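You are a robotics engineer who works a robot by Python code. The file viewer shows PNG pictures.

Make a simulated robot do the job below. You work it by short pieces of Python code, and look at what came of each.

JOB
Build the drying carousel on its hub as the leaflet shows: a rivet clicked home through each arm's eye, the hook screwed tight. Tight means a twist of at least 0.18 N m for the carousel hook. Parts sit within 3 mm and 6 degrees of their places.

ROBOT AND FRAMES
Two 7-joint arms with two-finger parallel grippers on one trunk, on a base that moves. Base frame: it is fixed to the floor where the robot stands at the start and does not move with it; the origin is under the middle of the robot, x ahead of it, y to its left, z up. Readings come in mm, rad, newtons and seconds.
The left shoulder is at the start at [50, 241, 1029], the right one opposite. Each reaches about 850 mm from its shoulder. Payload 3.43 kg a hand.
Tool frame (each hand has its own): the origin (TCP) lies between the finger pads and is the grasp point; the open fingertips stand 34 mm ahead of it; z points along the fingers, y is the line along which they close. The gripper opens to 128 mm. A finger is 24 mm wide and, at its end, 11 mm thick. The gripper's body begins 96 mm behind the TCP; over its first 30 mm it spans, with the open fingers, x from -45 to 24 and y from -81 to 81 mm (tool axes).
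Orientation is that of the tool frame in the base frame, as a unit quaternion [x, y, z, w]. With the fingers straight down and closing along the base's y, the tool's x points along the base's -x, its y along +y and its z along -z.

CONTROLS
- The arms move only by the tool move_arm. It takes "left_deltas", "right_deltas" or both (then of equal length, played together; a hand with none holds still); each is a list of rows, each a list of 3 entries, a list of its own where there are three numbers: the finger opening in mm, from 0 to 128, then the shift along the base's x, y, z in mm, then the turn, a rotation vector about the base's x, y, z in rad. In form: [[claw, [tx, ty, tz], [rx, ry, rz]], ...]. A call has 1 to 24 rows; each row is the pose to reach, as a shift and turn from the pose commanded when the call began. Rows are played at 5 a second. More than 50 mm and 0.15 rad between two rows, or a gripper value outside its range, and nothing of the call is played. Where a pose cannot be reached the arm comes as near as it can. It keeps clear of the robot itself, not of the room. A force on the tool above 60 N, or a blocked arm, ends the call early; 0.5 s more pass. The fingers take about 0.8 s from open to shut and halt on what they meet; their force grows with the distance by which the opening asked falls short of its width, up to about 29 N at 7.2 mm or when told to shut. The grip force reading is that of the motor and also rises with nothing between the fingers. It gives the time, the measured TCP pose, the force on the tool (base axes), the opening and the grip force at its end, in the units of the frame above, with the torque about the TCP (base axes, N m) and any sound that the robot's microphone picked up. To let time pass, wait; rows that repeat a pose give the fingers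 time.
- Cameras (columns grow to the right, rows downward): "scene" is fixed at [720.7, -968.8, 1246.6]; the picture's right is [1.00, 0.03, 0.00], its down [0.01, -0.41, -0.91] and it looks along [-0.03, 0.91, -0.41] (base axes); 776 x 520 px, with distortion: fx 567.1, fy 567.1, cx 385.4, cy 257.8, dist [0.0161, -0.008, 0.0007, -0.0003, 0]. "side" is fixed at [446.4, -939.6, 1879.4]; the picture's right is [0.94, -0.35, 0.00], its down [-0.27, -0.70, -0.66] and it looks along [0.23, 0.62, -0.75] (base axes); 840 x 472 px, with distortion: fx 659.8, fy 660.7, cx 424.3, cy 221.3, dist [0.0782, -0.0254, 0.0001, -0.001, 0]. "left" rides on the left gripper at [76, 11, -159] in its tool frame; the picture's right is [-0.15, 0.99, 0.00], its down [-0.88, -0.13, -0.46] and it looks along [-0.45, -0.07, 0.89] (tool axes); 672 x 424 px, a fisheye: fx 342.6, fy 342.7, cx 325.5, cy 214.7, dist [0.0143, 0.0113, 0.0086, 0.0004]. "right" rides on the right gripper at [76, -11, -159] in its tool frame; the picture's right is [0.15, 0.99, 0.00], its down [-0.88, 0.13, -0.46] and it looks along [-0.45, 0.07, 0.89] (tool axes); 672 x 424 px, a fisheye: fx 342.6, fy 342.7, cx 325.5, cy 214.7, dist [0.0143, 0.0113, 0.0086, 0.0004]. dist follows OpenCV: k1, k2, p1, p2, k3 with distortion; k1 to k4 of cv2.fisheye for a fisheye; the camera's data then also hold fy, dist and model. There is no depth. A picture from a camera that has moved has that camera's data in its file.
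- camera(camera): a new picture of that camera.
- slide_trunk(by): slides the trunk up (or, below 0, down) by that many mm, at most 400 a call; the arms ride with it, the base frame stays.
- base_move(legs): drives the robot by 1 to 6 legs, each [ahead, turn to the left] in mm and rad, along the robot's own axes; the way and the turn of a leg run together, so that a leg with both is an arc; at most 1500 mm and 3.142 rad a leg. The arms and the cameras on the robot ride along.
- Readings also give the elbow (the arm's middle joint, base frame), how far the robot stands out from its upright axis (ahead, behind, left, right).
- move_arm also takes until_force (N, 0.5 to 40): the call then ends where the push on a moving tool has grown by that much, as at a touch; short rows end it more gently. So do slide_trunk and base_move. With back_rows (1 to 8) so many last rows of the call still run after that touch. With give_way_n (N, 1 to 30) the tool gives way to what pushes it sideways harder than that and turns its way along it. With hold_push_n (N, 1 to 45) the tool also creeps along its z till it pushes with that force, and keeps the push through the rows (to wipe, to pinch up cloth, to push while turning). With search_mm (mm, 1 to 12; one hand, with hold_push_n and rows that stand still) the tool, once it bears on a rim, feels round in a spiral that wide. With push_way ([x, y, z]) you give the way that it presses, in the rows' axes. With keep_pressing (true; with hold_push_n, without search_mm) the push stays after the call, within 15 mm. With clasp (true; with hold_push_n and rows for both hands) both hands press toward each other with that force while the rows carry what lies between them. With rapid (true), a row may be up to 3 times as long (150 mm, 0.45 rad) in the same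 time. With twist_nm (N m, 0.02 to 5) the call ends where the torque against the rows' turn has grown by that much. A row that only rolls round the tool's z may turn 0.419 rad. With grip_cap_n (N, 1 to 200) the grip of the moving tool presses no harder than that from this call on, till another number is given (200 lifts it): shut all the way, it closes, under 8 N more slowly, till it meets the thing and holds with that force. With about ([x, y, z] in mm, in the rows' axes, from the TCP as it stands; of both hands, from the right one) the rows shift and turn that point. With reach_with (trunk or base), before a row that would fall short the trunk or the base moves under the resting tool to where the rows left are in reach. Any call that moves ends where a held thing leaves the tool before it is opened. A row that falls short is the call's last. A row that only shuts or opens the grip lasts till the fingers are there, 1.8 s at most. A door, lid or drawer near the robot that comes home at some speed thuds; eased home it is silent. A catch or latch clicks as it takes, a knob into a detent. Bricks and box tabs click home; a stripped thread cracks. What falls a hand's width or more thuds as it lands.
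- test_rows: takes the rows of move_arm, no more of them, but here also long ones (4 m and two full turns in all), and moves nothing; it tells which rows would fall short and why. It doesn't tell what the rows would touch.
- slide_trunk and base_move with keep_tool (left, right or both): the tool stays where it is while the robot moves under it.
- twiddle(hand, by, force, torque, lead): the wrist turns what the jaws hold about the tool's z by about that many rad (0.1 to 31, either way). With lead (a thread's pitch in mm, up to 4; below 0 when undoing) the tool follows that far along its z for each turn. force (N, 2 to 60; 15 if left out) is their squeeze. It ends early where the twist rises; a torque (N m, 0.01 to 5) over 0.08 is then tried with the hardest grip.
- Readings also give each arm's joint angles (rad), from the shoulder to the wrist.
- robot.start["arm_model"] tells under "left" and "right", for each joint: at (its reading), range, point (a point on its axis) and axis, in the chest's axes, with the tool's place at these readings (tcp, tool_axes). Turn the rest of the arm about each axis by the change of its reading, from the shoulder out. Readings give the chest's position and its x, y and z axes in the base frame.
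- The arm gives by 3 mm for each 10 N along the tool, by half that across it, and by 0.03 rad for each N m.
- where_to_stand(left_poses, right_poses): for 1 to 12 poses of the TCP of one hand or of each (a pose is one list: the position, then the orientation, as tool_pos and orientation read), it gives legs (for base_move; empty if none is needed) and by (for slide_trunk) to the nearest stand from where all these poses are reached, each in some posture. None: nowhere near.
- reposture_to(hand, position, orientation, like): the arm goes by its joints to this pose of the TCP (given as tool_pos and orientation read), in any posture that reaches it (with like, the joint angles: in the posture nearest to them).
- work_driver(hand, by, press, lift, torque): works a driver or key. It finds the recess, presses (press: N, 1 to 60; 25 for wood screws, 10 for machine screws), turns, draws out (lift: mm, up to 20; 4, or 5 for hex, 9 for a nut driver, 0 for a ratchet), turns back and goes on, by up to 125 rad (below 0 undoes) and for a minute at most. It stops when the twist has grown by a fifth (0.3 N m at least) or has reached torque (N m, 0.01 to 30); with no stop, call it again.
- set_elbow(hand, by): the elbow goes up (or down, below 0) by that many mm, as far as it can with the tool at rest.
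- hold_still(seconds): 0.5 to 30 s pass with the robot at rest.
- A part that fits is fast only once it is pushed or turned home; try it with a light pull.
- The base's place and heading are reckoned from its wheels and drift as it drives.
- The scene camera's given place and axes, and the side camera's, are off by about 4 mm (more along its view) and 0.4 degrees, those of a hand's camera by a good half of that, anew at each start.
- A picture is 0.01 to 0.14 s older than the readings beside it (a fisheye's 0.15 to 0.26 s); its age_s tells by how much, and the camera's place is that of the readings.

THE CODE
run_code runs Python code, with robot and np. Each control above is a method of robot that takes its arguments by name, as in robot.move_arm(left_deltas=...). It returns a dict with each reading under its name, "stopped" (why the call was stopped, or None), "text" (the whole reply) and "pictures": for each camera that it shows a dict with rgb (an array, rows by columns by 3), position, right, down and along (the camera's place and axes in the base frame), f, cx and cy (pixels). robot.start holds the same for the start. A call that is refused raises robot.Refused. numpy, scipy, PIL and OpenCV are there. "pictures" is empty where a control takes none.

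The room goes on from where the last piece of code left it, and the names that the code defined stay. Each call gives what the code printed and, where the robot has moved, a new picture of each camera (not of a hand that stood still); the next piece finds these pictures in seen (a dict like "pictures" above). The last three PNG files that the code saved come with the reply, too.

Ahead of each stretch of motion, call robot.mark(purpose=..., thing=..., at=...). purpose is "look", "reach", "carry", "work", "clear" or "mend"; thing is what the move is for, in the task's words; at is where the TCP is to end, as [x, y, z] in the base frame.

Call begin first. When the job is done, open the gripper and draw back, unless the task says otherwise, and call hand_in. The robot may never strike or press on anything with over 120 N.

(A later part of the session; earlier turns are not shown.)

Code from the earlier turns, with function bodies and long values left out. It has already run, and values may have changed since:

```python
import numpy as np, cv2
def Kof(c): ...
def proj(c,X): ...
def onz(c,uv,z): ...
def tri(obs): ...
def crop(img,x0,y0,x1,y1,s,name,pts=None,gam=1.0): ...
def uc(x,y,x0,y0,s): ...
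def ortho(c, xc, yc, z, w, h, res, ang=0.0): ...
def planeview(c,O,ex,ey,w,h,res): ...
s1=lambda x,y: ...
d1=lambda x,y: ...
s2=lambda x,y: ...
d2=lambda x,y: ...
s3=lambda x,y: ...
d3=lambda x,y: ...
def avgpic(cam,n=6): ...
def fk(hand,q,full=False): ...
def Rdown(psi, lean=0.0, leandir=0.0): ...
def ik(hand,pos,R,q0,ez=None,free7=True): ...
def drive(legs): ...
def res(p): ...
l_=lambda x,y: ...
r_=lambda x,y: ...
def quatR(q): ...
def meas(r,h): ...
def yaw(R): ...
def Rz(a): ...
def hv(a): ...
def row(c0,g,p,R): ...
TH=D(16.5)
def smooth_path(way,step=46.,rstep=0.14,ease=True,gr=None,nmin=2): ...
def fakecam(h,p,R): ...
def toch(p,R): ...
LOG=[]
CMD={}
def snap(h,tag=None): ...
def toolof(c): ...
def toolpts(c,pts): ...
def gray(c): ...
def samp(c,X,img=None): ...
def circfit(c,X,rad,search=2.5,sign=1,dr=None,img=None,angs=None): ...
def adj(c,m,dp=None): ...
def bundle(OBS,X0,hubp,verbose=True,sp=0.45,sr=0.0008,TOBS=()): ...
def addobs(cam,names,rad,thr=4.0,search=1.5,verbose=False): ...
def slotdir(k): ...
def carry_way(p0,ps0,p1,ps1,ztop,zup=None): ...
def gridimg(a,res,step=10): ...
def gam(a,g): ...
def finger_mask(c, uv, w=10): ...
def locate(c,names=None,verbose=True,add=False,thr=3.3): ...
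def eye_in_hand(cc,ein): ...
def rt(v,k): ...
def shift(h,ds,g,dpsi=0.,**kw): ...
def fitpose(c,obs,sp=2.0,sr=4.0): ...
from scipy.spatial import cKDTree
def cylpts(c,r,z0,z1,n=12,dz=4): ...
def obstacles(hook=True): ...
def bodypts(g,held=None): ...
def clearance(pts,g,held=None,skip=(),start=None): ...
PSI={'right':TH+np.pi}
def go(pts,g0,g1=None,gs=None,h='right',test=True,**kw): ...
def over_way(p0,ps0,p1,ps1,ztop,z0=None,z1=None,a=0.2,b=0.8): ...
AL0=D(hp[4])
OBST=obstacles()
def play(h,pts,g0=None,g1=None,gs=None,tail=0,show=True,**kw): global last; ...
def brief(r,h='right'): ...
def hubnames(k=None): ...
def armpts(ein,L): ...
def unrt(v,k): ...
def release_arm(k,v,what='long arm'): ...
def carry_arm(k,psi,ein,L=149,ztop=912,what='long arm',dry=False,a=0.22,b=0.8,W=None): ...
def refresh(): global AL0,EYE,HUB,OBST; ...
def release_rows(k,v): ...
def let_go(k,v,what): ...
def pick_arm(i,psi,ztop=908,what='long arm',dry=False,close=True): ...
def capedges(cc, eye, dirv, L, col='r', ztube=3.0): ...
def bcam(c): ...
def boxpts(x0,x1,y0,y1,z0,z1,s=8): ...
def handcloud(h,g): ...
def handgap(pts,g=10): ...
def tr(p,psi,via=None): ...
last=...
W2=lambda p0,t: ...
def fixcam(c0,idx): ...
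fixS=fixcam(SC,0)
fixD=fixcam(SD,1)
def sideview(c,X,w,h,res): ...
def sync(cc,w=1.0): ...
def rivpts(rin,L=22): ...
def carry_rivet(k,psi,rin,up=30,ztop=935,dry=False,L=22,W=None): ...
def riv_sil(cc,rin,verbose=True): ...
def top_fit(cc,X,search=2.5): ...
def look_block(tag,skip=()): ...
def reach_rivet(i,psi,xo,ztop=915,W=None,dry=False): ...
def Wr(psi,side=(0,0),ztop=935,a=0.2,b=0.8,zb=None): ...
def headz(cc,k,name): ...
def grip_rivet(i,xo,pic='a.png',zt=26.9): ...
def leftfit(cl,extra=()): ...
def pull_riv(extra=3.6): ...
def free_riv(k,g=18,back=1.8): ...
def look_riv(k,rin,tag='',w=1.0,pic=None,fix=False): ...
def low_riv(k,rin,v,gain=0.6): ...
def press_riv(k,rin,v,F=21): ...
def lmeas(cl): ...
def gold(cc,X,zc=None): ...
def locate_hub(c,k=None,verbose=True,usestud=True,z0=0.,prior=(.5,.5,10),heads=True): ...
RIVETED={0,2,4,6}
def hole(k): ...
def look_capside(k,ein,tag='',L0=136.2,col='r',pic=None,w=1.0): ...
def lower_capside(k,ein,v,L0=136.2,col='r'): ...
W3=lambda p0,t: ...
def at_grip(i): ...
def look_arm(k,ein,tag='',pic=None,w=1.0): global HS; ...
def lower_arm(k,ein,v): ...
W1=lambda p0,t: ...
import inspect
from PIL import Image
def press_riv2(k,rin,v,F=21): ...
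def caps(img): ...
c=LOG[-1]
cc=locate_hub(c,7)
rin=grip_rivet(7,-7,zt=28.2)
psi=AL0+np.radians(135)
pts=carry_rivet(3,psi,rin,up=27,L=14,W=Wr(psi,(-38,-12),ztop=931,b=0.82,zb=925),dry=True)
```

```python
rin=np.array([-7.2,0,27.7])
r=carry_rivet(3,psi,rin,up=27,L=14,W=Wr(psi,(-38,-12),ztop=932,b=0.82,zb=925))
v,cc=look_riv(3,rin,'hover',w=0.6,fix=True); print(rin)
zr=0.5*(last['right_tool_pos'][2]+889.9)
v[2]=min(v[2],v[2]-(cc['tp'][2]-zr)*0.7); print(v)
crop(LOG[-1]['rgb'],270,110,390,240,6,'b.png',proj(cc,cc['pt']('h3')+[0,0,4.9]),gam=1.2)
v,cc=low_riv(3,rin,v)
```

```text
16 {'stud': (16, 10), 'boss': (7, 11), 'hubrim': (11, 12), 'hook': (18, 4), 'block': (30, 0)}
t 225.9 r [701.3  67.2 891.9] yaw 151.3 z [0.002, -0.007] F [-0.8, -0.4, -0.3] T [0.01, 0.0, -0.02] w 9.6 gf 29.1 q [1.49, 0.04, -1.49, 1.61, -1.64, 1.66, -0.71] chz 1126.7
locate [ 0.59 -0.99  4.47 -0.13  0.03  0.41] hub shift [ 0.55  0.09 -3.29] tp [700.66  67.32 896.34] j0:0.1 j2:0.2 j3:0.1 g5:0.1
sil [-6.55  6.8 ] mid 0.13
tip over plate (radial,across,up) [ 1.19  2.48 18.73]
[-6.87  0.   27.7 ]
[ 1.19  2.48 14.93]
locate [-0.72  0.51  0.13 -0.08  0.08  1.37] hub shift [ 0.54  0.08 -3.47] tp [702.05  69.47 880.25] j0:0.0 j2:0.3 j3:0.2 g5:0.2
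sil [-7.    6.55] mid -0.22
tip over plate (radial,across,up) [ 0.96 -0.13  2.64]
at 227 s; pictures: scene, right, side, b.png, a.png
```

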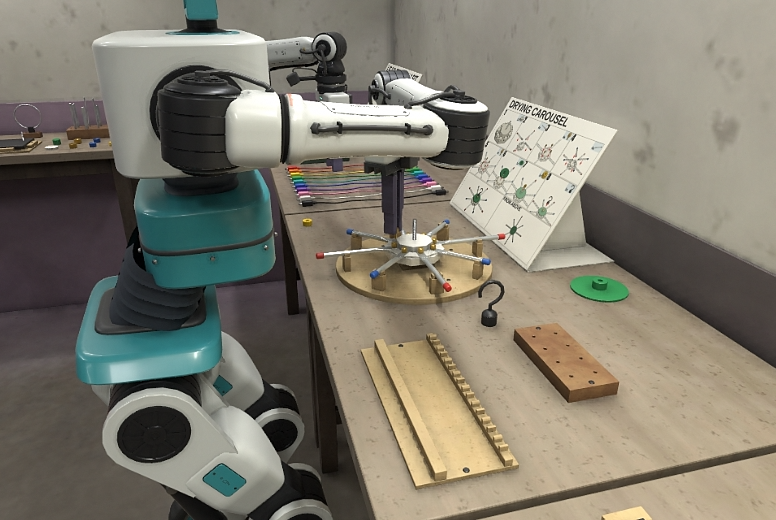

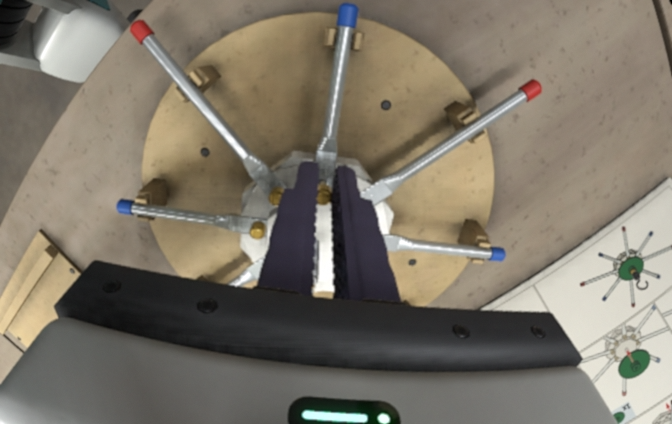

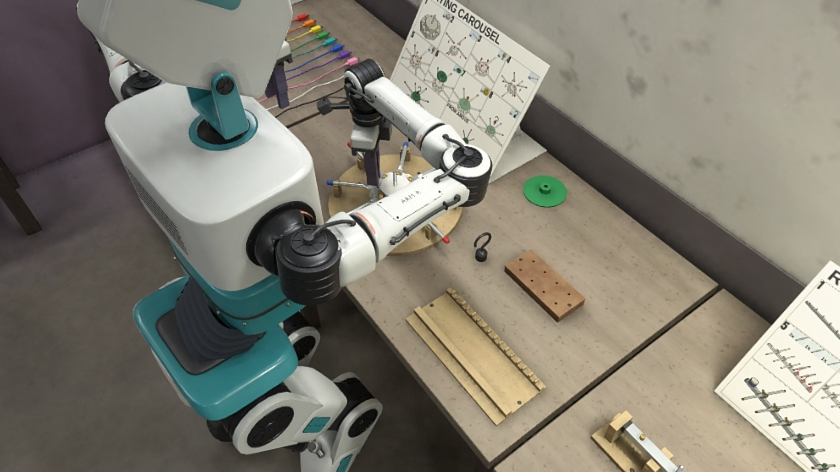

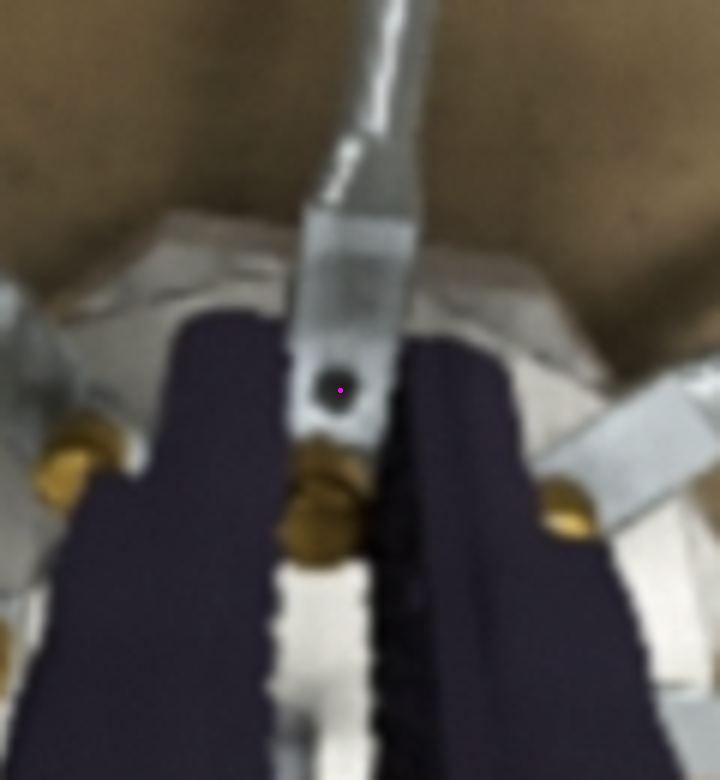

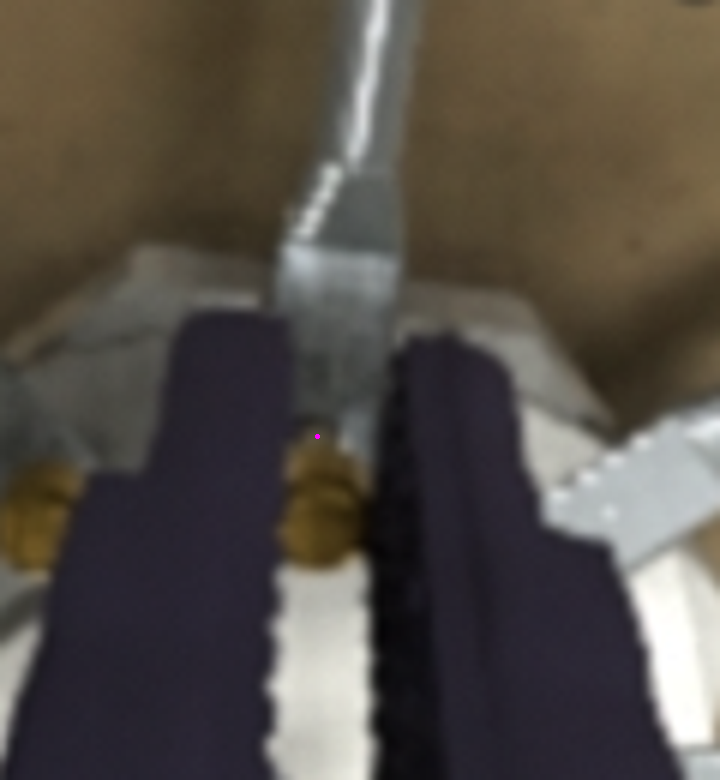

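```python
r,v=press_riv2(3,rin,np.array([0.8,-0.1,2.6]))
```

```text
t 228.8 r [702.8  68.2 861.4] yaw 151.3 z [0.003, -0.005] F [-1.9, -2.6, 18.0] T [-0.11, 0.09, -0.04] w 9.6 gf 29.1 q [1.45, 0.04, -1.54, 1.6, -1.69, 1.61, -0.73] chz 1126.5
   >> heard: snap
locate [ 0.01 -0.71  0.92 -0.04  0.01  0.48] hub shift [  0.1    0.37 -12.24] tp [702.13  69.71 862.18] j0:0.0 j2:0.2 j3:0.1 g5:0.8
sil [-7.65  6.4 ] mid -0.62
tip over plate (radial,across,up) [  0.58   0.04 -15.43]
at 229 s; pictures: scene, right, side, b.png
```

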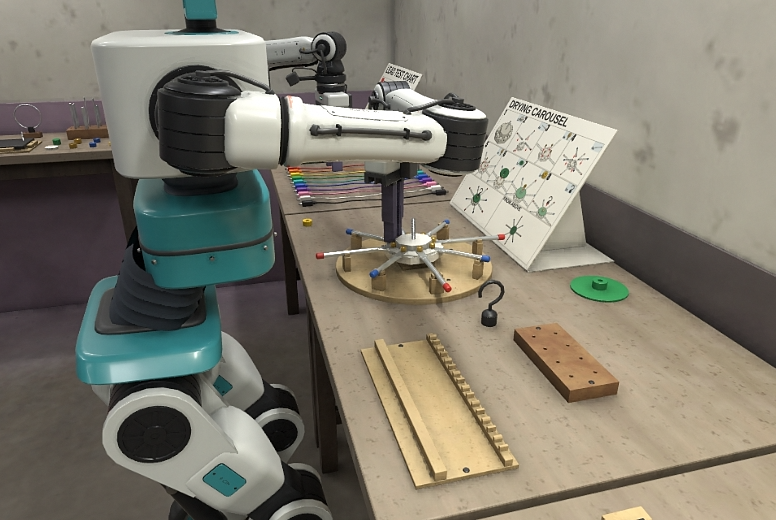

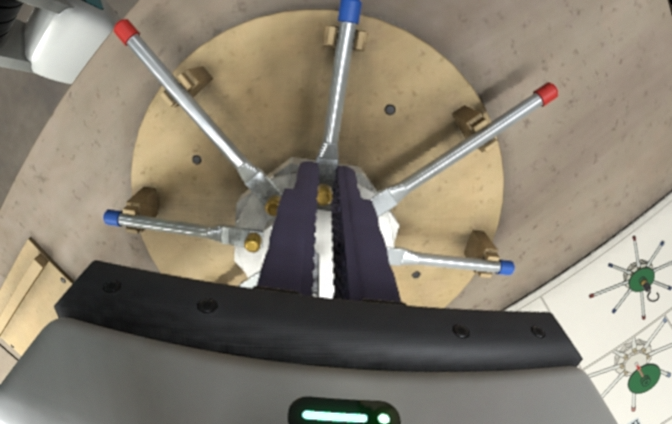

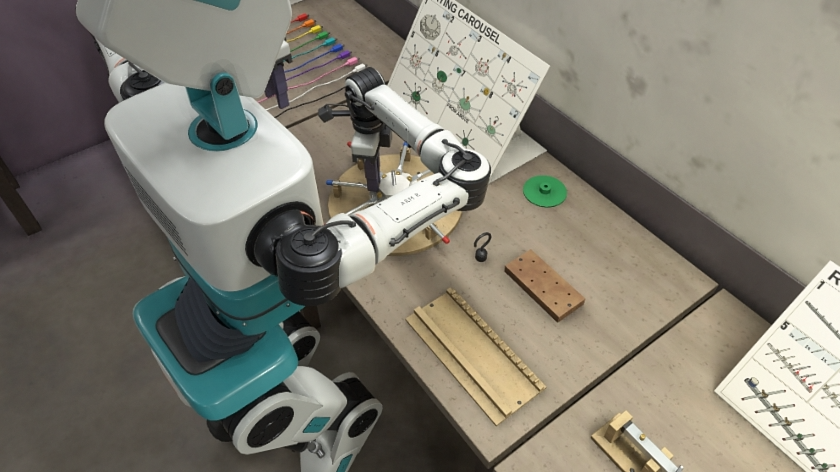

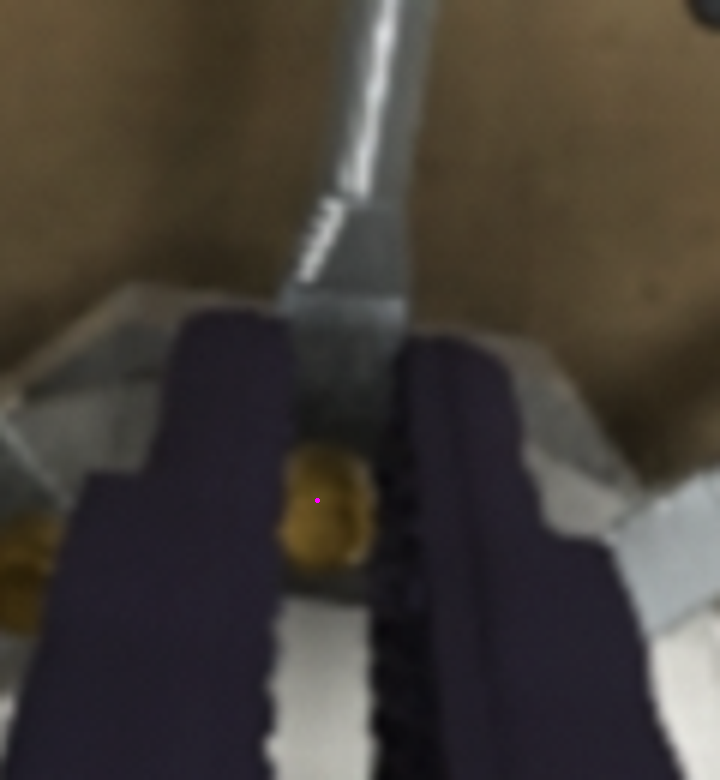

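```python
F=pull_riv(3.6)
v,cc=look_riv(3,rin,'pull',w=0)
cp=caps(robot.camera(camera='scene')['pictures']['scene']['rgb']); print(F,cp['k3'])
if (F<-1.0 or cp['k3'][1]<229.7) and v[2]<-8:
    free_riv(3,g=17); RIVETED.add(3)
    c=LOG[-1]; cc=locate_hub(c,3)
    crop(c['rgb'],220,110,440,310,4,'a.png',None,gam=1.2)
```

```text
t 229.5 r [704.2  68.9 864.7] yaw 151.3 z [0.001, -0.004] F [-0.6, -0.5, -3.2] T [0.02, 0.07, 0.01] w 9.6 gf 28.2 q [1.45, 0.04, -1.53, 1.6, -1.69, 1.61, -0.72] chz 1125.6
locate [-0.16  0.66 -0.66  0.01 -0.01  0.79] hub shift [ 0.21  0.27 -9.65] tp [703.15  69.4  863.16] j0:0.1 j2:0.3 j3:0.2 g5:0.6
sil [-7.7   6.35] mid -0.67
tip over plate (radial,across,up) [ -0.24  -0.22 -14.46]
-3.2 (np.float64(348.9), np.float64(230.0))
t 231.1 r [702.3  68.8 890.3] yaw 151.3 z [-0.001, 0.004] F [0.1, -0.7, 0.9] T [-0.03, -0.02, 0.03] w 16.6 gf 0.1 q [1.49, 0.04, -1.49, 1.61, -1.65, 1.65, -0.72] chz 1125.9
locate [ 0.6  -0.96 -1.05  0.09  0.18  0.05] hub shift [-0.48  0.58 -1.07] tp [702.65  69.44 888.85] j0:0.3 j2:0.3 j3:0.1 stud:0.4
at 231 s; pictures: scene, right, side, a.png
```

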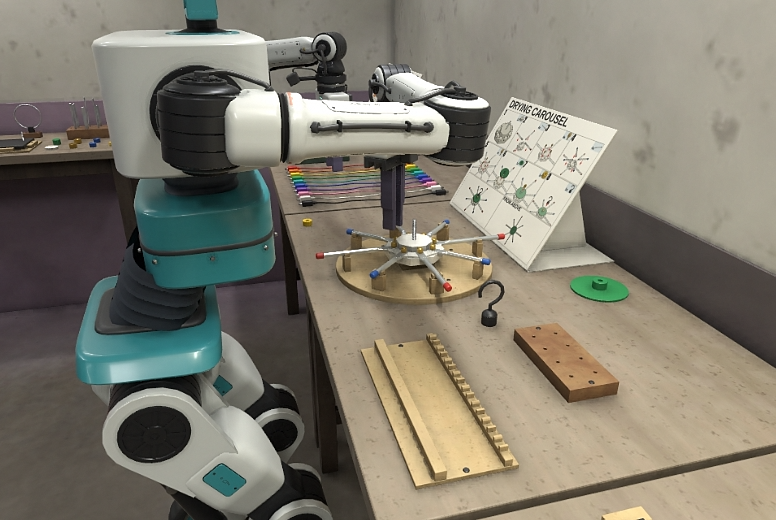

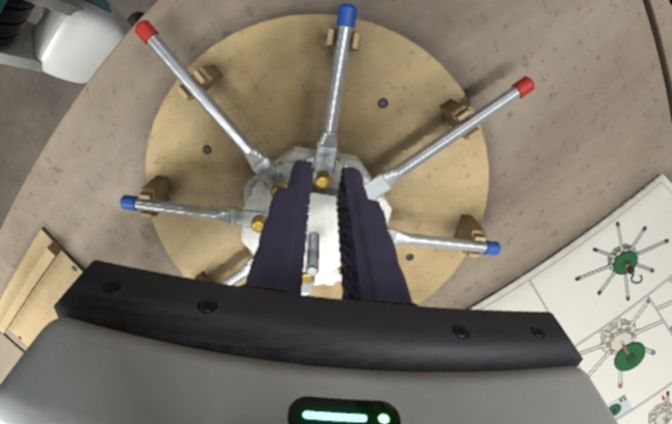

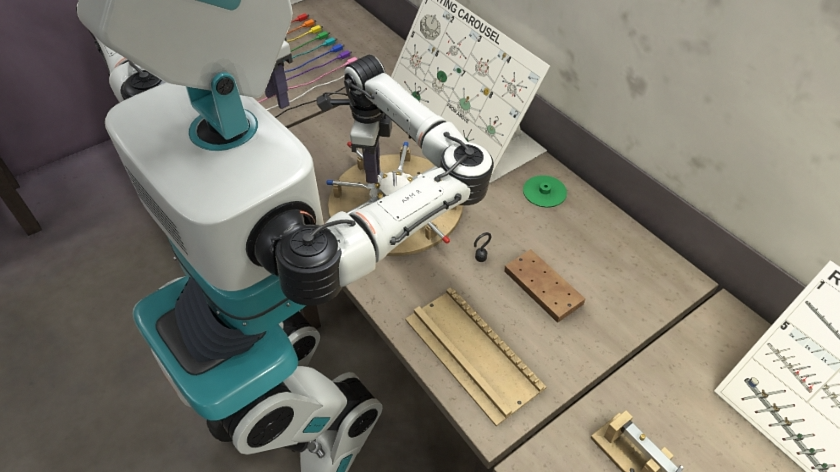

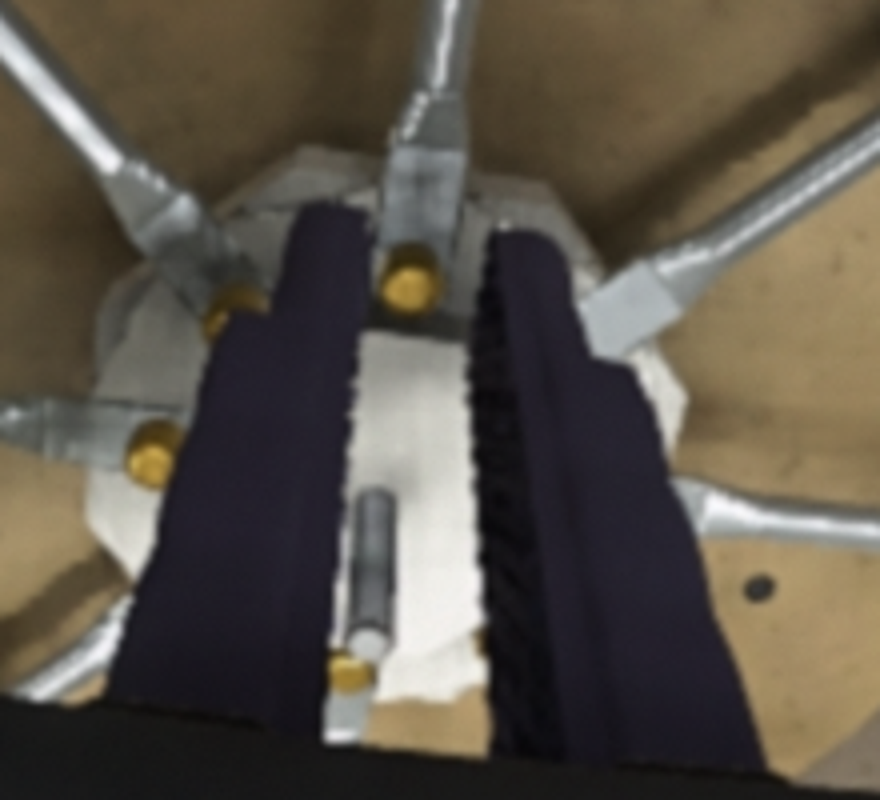

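```python
tags=[l['tag'] for l in LOG]
print(list(enumerate(tags))[84:])
print(LOG[-1].keys())
s=seen['scene']['rgb']
crop(s,440,90,630,275,6,'a.png',None)
crop(s,560,262,640,312,12,'b.png',None)
crop(seen['side']['rgb'],515,168,575,214,14,'c.png',None)
```

```text
[(84, 'rel1'), (85, 'grip2'), (86, 'arm7 hover'), (87, 'arm7 low'), (88, 'arm7 down'), (89, 'arm7 down'), (90, 'rel7'), (91, 'grip1'), (92, 'arm5 hover'), (93, 'arm5 low'), (94, 'arm5 down'), (95, 'rel5'), (96, 'over riv2'), (97, 'grip riv2'), (98, 'riv5 hover'), (99, 'riv5 low'), (100, 'riv5 pressed'), (101, 'riv5 pull'), (102, 'rel riv5'), (103, 'over riv3'), (104, 'grip riv3'), (105, 'riv1 hover'), (106, 'riv1 low'), (107, 'riv1 pressed'), (108, 'riv1 pull'), (109, 'rel riv1'), (110, 'over riv6'), (111, 'grip riv6'), (112, 'riv7 hover'), (113, 'riv7 low'), (114, 'riv7 pressed'), (115, 'riv7 regrip'), (116, 'riv7 pressed'), (117, 'riv7 open'), (118, 'watch7'), (119, 'riv7 open'), (120, 'riv7 regrip'), (121, 'riv7 pressed'), (122, 'riv7 pull'), (123, 'riv7 pull'), (124, 'rel riv7'), (125, 'over riv7'), (126, 'grip riv7'), (127, 'riv3 hover'), (128, 'riv3 low'), (129, 'riv3 pressed'), (130, 'riv3 pull'), (131, 'rel riv3')]
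dict_keys(['position', 'right', 'down', 'along', 'f', 'cx', 'cy', 'fy', 'dist', 'model', 'age_s', 'rgb', 'tag', 'hand', 'g'])
at 231 s; pictures: a.png, b.png, c.png
```

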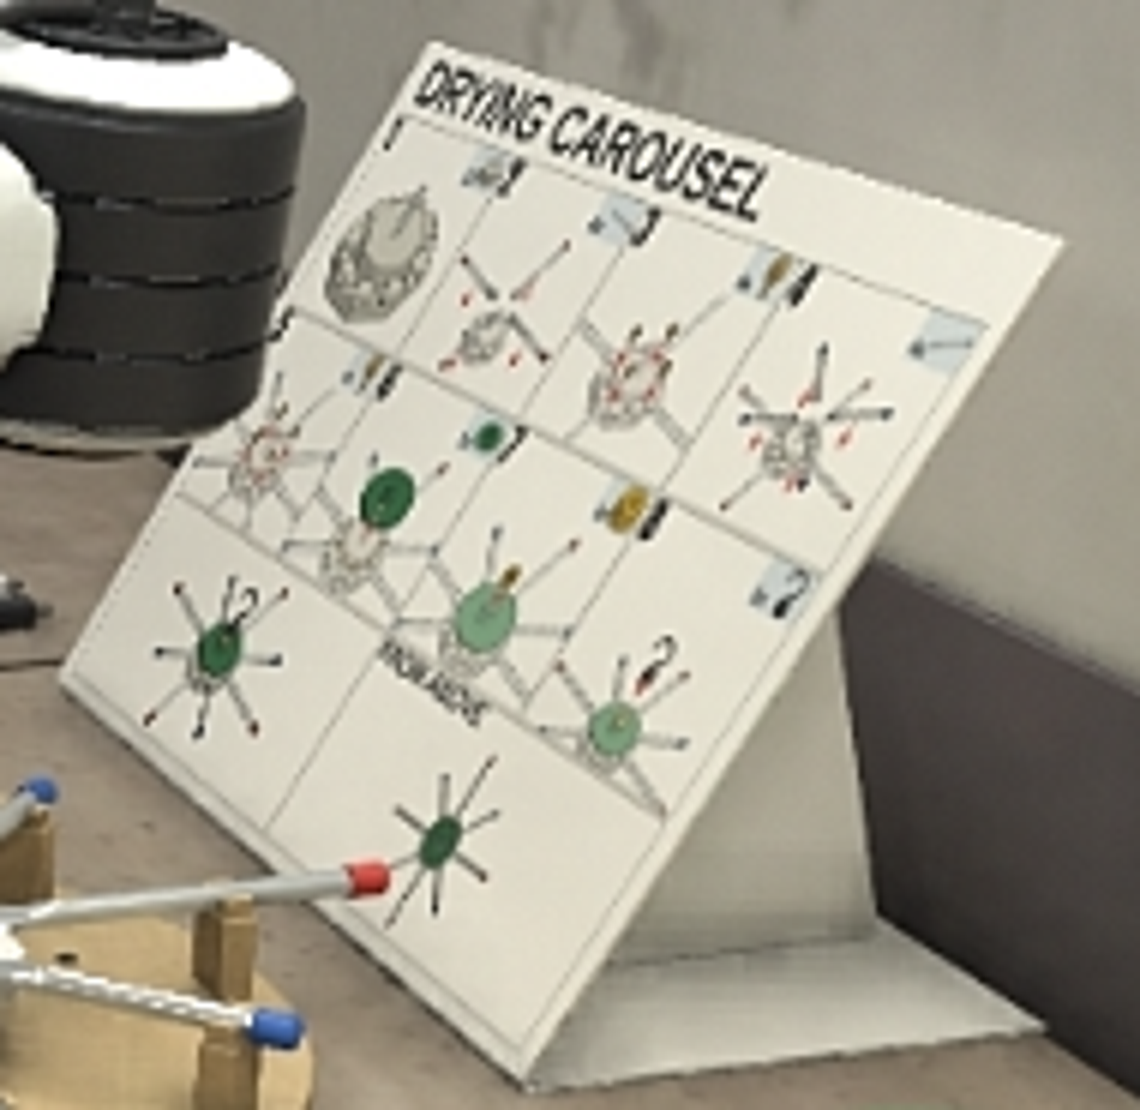

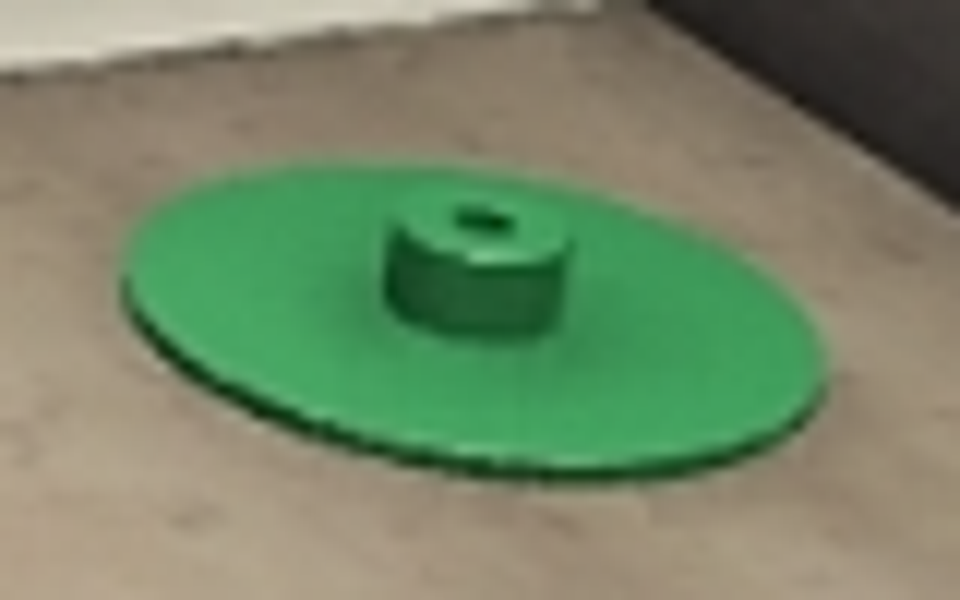

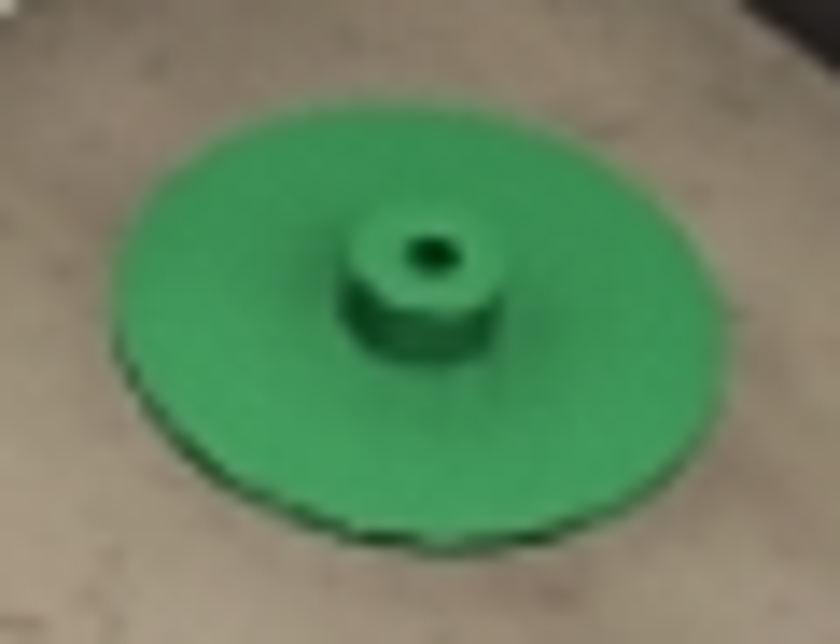

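```python
print(type(fixS), type(fixD))
cS=fixS(seen['scene']) if callable(fixS) else fixS
cD=fixD(seen['side']) if callable(fixD) else fixD
uS=uc(484,219,560,262,12); uD=uc(433,254,515,168,14)
print(uS,uD)
print(tri([(cS,uS),(cD,uD)]))
ims=[]
obs=[(cS,uS),(cD,uD)]
CC={}
for i,k in ((106,1),(109,1),(102,5),(107,1)):
    c=LOG[i]; cc=locate_hub(c,k,verbose=False); CC[i]=cc
    u=np.ravel(proj(cc,np.array([1078,-38.5,796.5]))); print(i,u)
    x0,y0=int(u[0])-40,int(u[1])-45
    x0=min(x0,672-80)
    ims.append(np.array(Image.fromarray(c['rgb'][y0:y0+90,x0:x0+80]).resize((560,630),Image.BICUBIC))); print(x0,y0)
Image.fromarray(np.vstack([np.hstack(ims[:2]),np.hstack(ims[2:])])).save('a.png')
```

```text
<class 'function'> <class 'function'>
(599.8333333333334, 279.75) (545.4285714285714, 185.64285714285714)
(array([1077.6 ,  -39.39,  797.3 ]), [array([-0.03,  0.01]), array([ 0.02, -0.01])])
106 [652.32 186.34]
592 141
109 [641.43 180.99]
592 135
102 [670.42  94.82]
592 49
107 [659.72 192.45]
592 147
at 231 s; pictures: a.png
```

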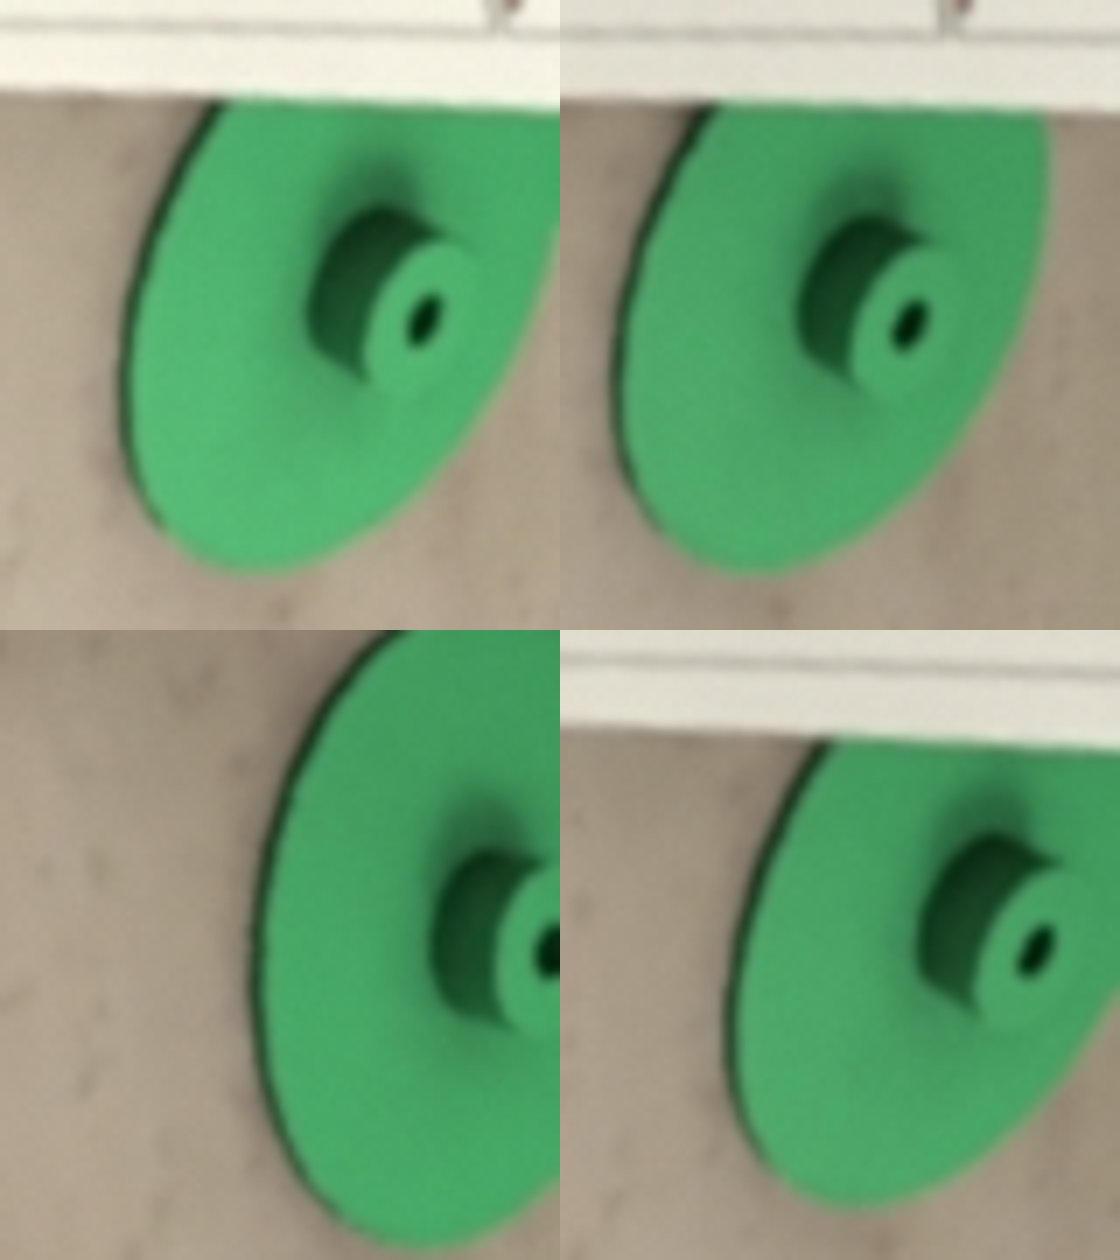

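```python
obs=[(cS,uS),(cD,uD),(CC[106],uc(424,321,592,141,7)),(CC[109],uc(910-560,324,592,135,7)),(CC[107],uc(1037-560,950-630,592,147,7))]
COV,res=tri(obs); print(COV,res)
def ring_pts(C,r,z,n=36): return np.array([[C[0]+r*np.cos(a),C[1]+r*np.sin(a),z] for a in np.linspace(0,2*np.pi,n,endpoint=False)])
def PP(c,X): return np.array([np.ravel(proj(c,x)) for x in X])
X=np.vstack([ring_pts(COV,13,COV[2],18),ring_pts(COV,13,783,18),ring_pts(COV,50,783),ring_pts(COV,4.4,COV[2],8)])
crop(CC[109]['rgb'],592,135,672,225,10,'a.png',PP(CC[109],X))
crop(seen['scene']['rgb'],560,262,640,312,12,'b.png',PP(cS,X))
```

```text
[1078.02  -38.4   796.44] [array([-0.04,  0.2 ]), array([-0.06, -0.09]), array([ 0.23, -0.13]), array([-0.08,  0.1 ]), array([0.07, 0.12])]
at 231 s; pictures: a.png, b.png
```

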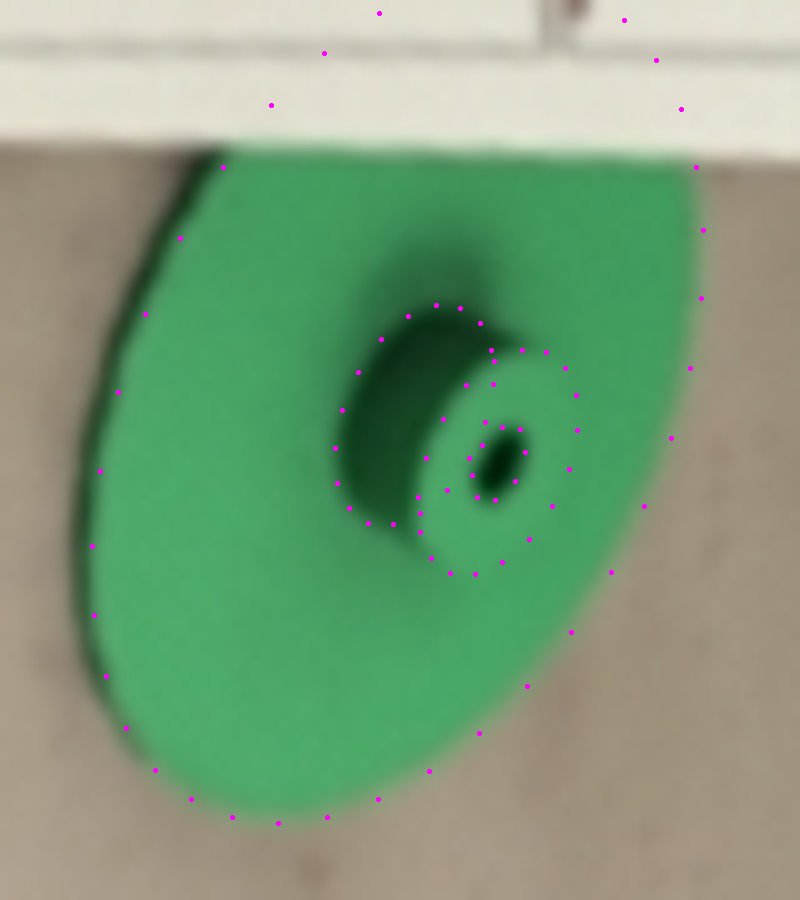

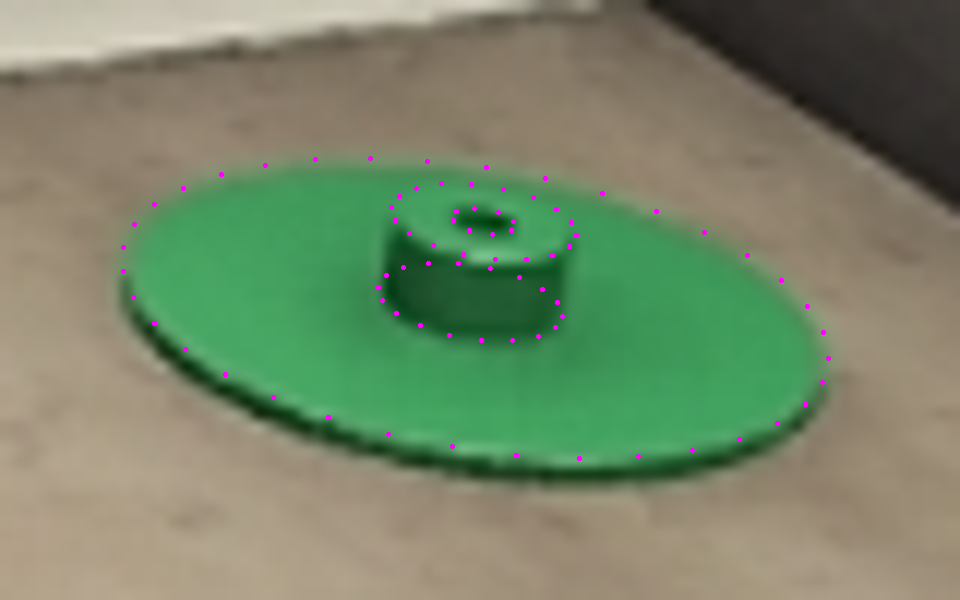

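```python
crop(seen['side']['rgb'],470,50,570,200,7,'a.png',None)
print(tri([(cS,uc(1064,242,440,90,6)),(cD,(548,66))]))
print(tri([(cS,uc(526,1088,440,90,6)),(cD,(488,181))]))
print(tri([(cS,uc(1046,1026,440,90,6)),(cD,(546,150))]))
print(Rdown(0.0,np.radians(20),0.0).round(2))
print(OBST.keys() if isinstance(OBST,dict) else OBST)
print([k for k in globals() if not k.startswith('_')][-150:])
```

```text
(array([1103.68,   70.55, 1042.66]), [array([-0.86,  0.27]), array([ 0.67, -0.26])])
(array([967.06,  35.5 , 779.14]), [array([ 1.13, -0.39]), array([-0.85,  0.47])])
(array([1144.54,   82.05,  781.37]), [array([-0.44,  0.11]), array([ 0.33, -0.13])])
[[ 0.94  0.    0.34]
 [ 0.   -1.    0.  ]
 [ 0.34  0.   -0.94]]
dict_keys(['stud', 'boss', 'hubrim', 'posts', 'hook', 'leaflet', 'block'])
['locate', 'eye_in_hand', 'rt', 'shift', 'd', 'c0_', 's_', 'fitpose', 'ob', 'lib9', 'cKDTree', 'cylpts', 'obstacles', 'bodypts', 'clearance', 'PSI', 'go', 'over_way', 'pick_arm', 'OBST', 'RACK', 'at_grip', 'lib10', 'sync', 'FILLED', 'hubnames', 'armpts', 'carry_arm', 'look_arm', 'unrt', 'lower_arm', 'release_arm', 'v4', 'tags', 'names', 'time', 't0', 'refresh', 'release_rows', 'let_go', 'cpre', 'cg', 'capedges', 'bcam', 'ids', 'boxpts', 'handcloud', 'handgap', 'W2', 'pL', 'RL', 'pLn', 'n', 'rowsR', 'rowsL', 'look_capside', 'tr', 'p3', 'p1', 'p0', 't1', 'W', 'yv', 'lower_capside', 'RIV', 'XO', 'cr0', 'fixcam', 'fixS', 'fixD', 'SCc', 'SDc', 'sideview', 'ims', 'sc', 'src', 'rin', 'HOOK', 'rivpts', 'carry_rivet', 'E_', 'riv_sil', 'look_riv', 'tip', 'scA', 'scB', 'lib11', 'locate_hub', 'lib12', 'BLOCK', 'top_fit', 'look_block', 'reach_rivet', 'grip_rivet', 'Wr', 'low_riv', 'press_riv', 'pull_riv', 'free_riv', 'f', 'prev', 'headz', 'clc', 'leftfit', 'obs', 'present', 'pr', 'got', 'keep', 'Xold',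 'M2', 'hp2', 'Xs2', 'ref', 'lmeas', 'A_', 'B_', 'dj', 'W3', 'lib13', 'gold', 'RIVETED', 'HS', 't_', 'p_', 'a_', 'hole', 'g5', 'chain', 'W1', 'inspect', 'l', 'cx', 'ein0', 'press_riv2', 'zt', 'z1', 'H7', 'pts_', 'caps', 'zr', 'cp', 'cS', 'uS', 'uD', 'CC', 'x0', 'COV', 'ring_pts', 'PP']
at 231 s; pictures: a.png
```

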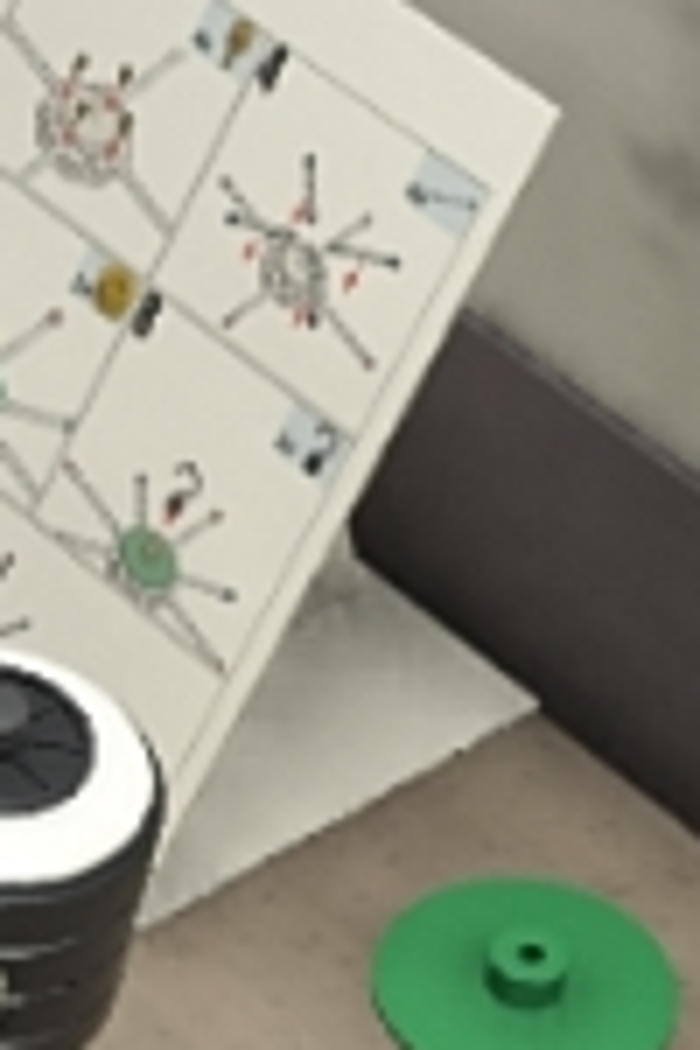

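```python
from scipy.spatial.transform import Rotation as Rot, Slerp
from scipy.interpolate import PchipInterpolator
def leaf_cloud():
    b0=np.array([967,35.5,780.]); e=hv(np.radians(105.5))*420; t=np.array([137,35,263.])
    return np.array([b0+e*a+t*b for a in np.linspace(0,1,60) for b in np.linspace(0,1,45)])
LEAF=cKDTree(leaf_cloud())
def hand_pts(g,h='right'):
    P_=[]
    for s in (-1,1):
        for z in np.linspace(-96,34,14):
            th=11 if z>5 else 20
            for x in (-12,0,12):
                for y in (g/2,g/2+th): P_.append([x,s*y,z])
    for x in np.linspace(-48,28,5):
        for y in np.linspace(-83,83,12):
            for z in (-96,-120,-150): P_.append([x,y,z])
    for z in np.linspace(-150,-330,8):
        for a in np.linspace(0,2*np.pi,12,endpoint=False): P_.append([55*np.cos(a),55*np.sin(a),z])
    sy=-11 if h=='right' else 11
    for dx in (-25,25):
        for dy in (-25,25):
            for dz in (-40,12): P_.append([76+dx,sy+dy,-159+dz])
    return np.array(P_)
def tree(o): return o if isinstance(o,cKDTree) else cKDTree(o)
def clear2(poses,g,held=None,h='right',skip=()):
    T={k:tree(o) for k,o in OBST.items() if k!='leaflet' and k not in skip}; T['leaf']=LEAF
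    P_=hand_pts(g,h)
    if held is not None: P_=np.vstack([P_,held])
    out={}
    seq=[CMD[h]]+list(poses)
    for j in range(1,len(seq)):
        for f in (0.33,0.66,1):
            p=seq[j-1][0]*(1-f)+seq[j][0]*f
            R=Slerp([0,1],Rot.from_matrix([seq[j-1][1],seq[j][1]]))(f).as_matrix()
            X=p+P_@R.T
            for k,t in T.items():
                d=t.query(X)[0].min()
                if d<45 and (k not in out or d<out[k][0]): out[k]=(round(d),j-1)
    return out
def path6(way,step=46,rstep=0.14,nmin=2,ease=True):
    # way: rows of x,y,z,psi,lean  (lean along tool x)
    way=np.array(way,float)
    s=np.r_[0,np.cumsum(np.maximum(np.linalg.norm(np.diff(way[:,:3],axis=0),axis=1),1e-3))]
    f=PchipInterpolator(s,way,axis=0); u=np.linspace(0,s[-1],400); Wd=f(u)
    Rs=Rot.from_matrix([Rdown(w[3],w[4],w[3]) for w in Wd])
    c=np.maximum(np.linalg.norm(np.diff(Wd[:,:3],axis=0),axis=1)/step,(Rs[1:]*Rs[:-1].inv()).magnitude()/rstep)
    c=np.r_[0,np.cumsum(c)]; L=c[-1]
    n=max(nmin,int(np.ceil(L+(0.9 if ease else 0))))
    w=np.ones(n)
    if ease and n>2: w[0]=0.55; w[-1]=0.5
    t=np.cumsum(w)/w.sum()*L
    Wo=f(np.interp(t,c,u))
    return [(w[:3].copy(),Rdown(w[3],w[4],w[3])) for w in Wo]
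def rows_of(h,poses,gs):
    p0,R0=CMD[h]
    gs=gs if hasattr(gs,'__len__') else [gs]*len(poses)
    return [[float(g),(p-p0).tolist(),Rot.from_matrix(R@R0.T).as_rotvec().tolist()] for (p,R),g in zip(poses,gs)]
def test6(h,poses,gs):
    r=robot.test_rows(**{h+'_deltas':rows_of(h,poses,gs)}); return r['text']
def mv(h,poses,gs,**kw):
    global last
    r=robot.move_arm(**{h+'_deltas':rows_of(h,poses,gs)},**kw); last=r
    if r['stopped'] or 'stopped in row' in r['text'] or kw.get('hold_push_n') or kw.get('give_way_n'):
        CMD[h]=(np.array(r[h+'_tool_pos'],float),poses[-1][1])
    else: CMD[h]=(poses[-1][0].copy(),poses[-1][1].copy())
    PSI[h]=PSI.get(h,0)+((yaw(CMD[h][1])-PSI.get(h,0)+np.pi)%(2*np.pi)-np.pi)
    try: brief(r,h)
    except TypeError: brief(r)
    return r
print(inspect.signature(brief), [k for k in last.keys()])
def cover_pose(psi,lean,back=0,h0=2.2,xo=-3):
    R=Rdown(psi,lean,psi); T=np.array([xo,0,34.])
    p=np.array([COV[0],COV[1],782.7+h0+(12+xo)*np.sin(lean)])-R@T
    return p-back*R[:,2],R
for ps,le in ((45,15),(45,18),(45,21),(35,15),(55,20)):
    p,R=cover_pose(np.radians(ps),np.radians(le))
    print(ps,le,p.round(1),test6('right',[(p,R)],44)[:300].replace('\n',' | '),clear2([(p,R),(p,R)],44).get('leaf'))
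```

```text
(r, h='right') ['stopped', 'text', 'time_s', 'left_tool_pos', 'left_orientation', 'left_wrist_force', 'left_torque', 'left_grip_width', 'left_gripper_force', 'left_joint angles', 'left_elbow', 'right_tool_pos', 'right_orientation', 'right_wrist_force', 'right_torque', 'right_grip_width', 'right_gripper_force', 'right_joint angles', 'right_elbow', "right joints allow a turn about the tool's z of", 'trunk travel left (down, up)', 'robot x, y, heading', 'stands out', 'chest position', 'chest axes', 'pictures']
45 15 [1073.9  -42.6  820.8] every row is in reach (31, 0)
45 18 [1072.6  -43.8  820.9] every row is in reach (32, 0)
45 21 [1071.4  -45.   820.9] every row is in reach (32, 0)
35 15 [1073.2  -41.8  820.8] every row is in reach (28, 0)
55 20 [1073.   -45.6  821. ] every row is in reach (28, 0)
at 231 s; pictures: scene, side
```

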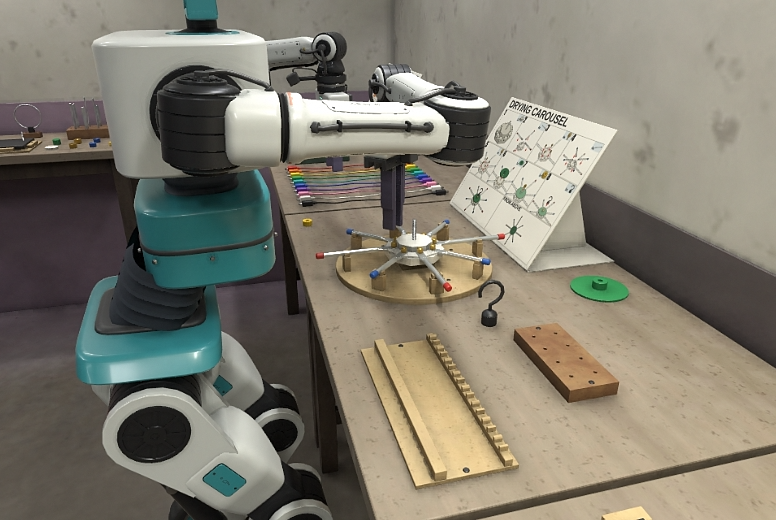

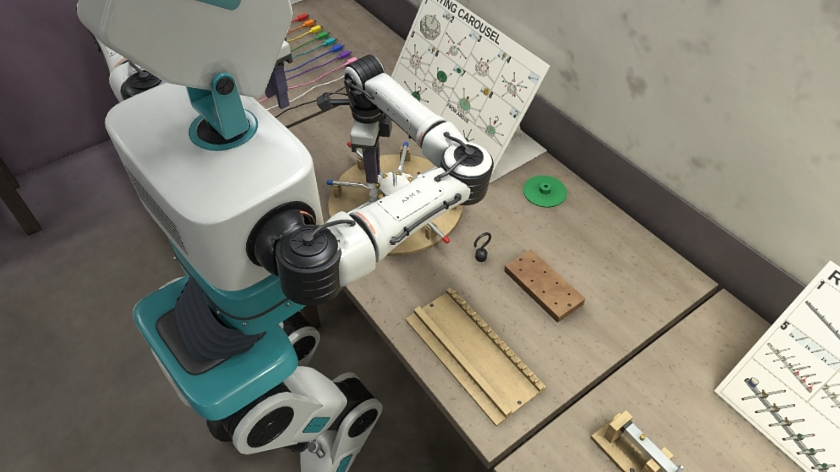

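```python
q0=np.array(last['right_joint angles'])
for ps,le in ((45,15),(45,20),(40,20)):
    p,R=cover_pose(np.radians(ps),np.radians(le))
    try: print(ps,le,ik('right',p,R,np.array([1.4,0.4,-1.45,0.8,-1.7,1.3,0.2])))
    except Exception as e: print(e)
PS,LE=np.radians(42),np.radians(20)
pg,Rg=cover_pose(PS,LE); pp,_=cover_pose(PS,LE,back=34)
p0=CMD['right'][0]; a0=PSI['right']; print(p0,np.degrees(a0))
way=[[*p0,a0,0],[p0[0]+3,p0[1]-4,922,a0-0.03,0],[760,25,938,a0-0.36,0.04],[900,-50,928,PS+0.65,0.2],[1010,-68,900,PS+0.12,LE-0.02],[*(pp-12*Rg[:,2]),PS,LE],[*pp,PS,LE]]
poses=path6(way,step=46,rstep=0.143)
poses=poses[:-1]+[(pp-0.8*Rg[:,2],Rg),(pp,Rg)]
for p,R in poses: print(p.round(0),round(np.degrees(yaw(R))),round(np.degrees(np.arccos(-R[2,2]))))
print(len(poses),clear2(poses,44),test6('right',poses,44))
```

```text
45 15 (array([ 2.31, -0.07, -1.12,  0.13, -1.83,  0.56, -0.38]), np.float64(508.5614431993035), array([ 272.29, -202.69,  213.59]))
45 20 (array([ 2.31, -0.06, -1.12,  0.13, -1.79,  0.54, -0.36]), np.float64(504.81541001384477), array([ 273.04, -204.09,  213.05]))
40 20 (array([ 2.31, -0.06, -1.13,  0.13, -1.82,  0.54, -0.29]), np.float64(504.18061840593595), array([ 272.81, -203.12,  213.13]))
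[702.17  69.6  890.1 ] 151.53044104078597
[704.  67. 915.] 151 0
[724.  50. 933.] 143 1
[748.  33. 937.] 135 2
[771.  18. 938.] 127 3
[792.   4. 937.] 119 4
[813.  -9. 936.] 111 5
[834. -22. 935.] 103 7
[855. -33. 933.] 95 8
[877. -43. 931.] 87 10
[901. -50. 928.] 79 12
[926. -56. 924.] 71 13
[952. -62. 919.] 63 15
[980. -66. 911.] 55 17
[1017.  -68.  897.] 48 19
[1054.  -58.  873.] 42 20
[1063.  -52.  854.] 42 20
[1063.  -52.  853.] 42 20
17 {'stud': (21, 1), 'boss': (26, 0), 'hubrim': (37, 0)} every row is in reach
at 231 s; pictures: scene, side
```

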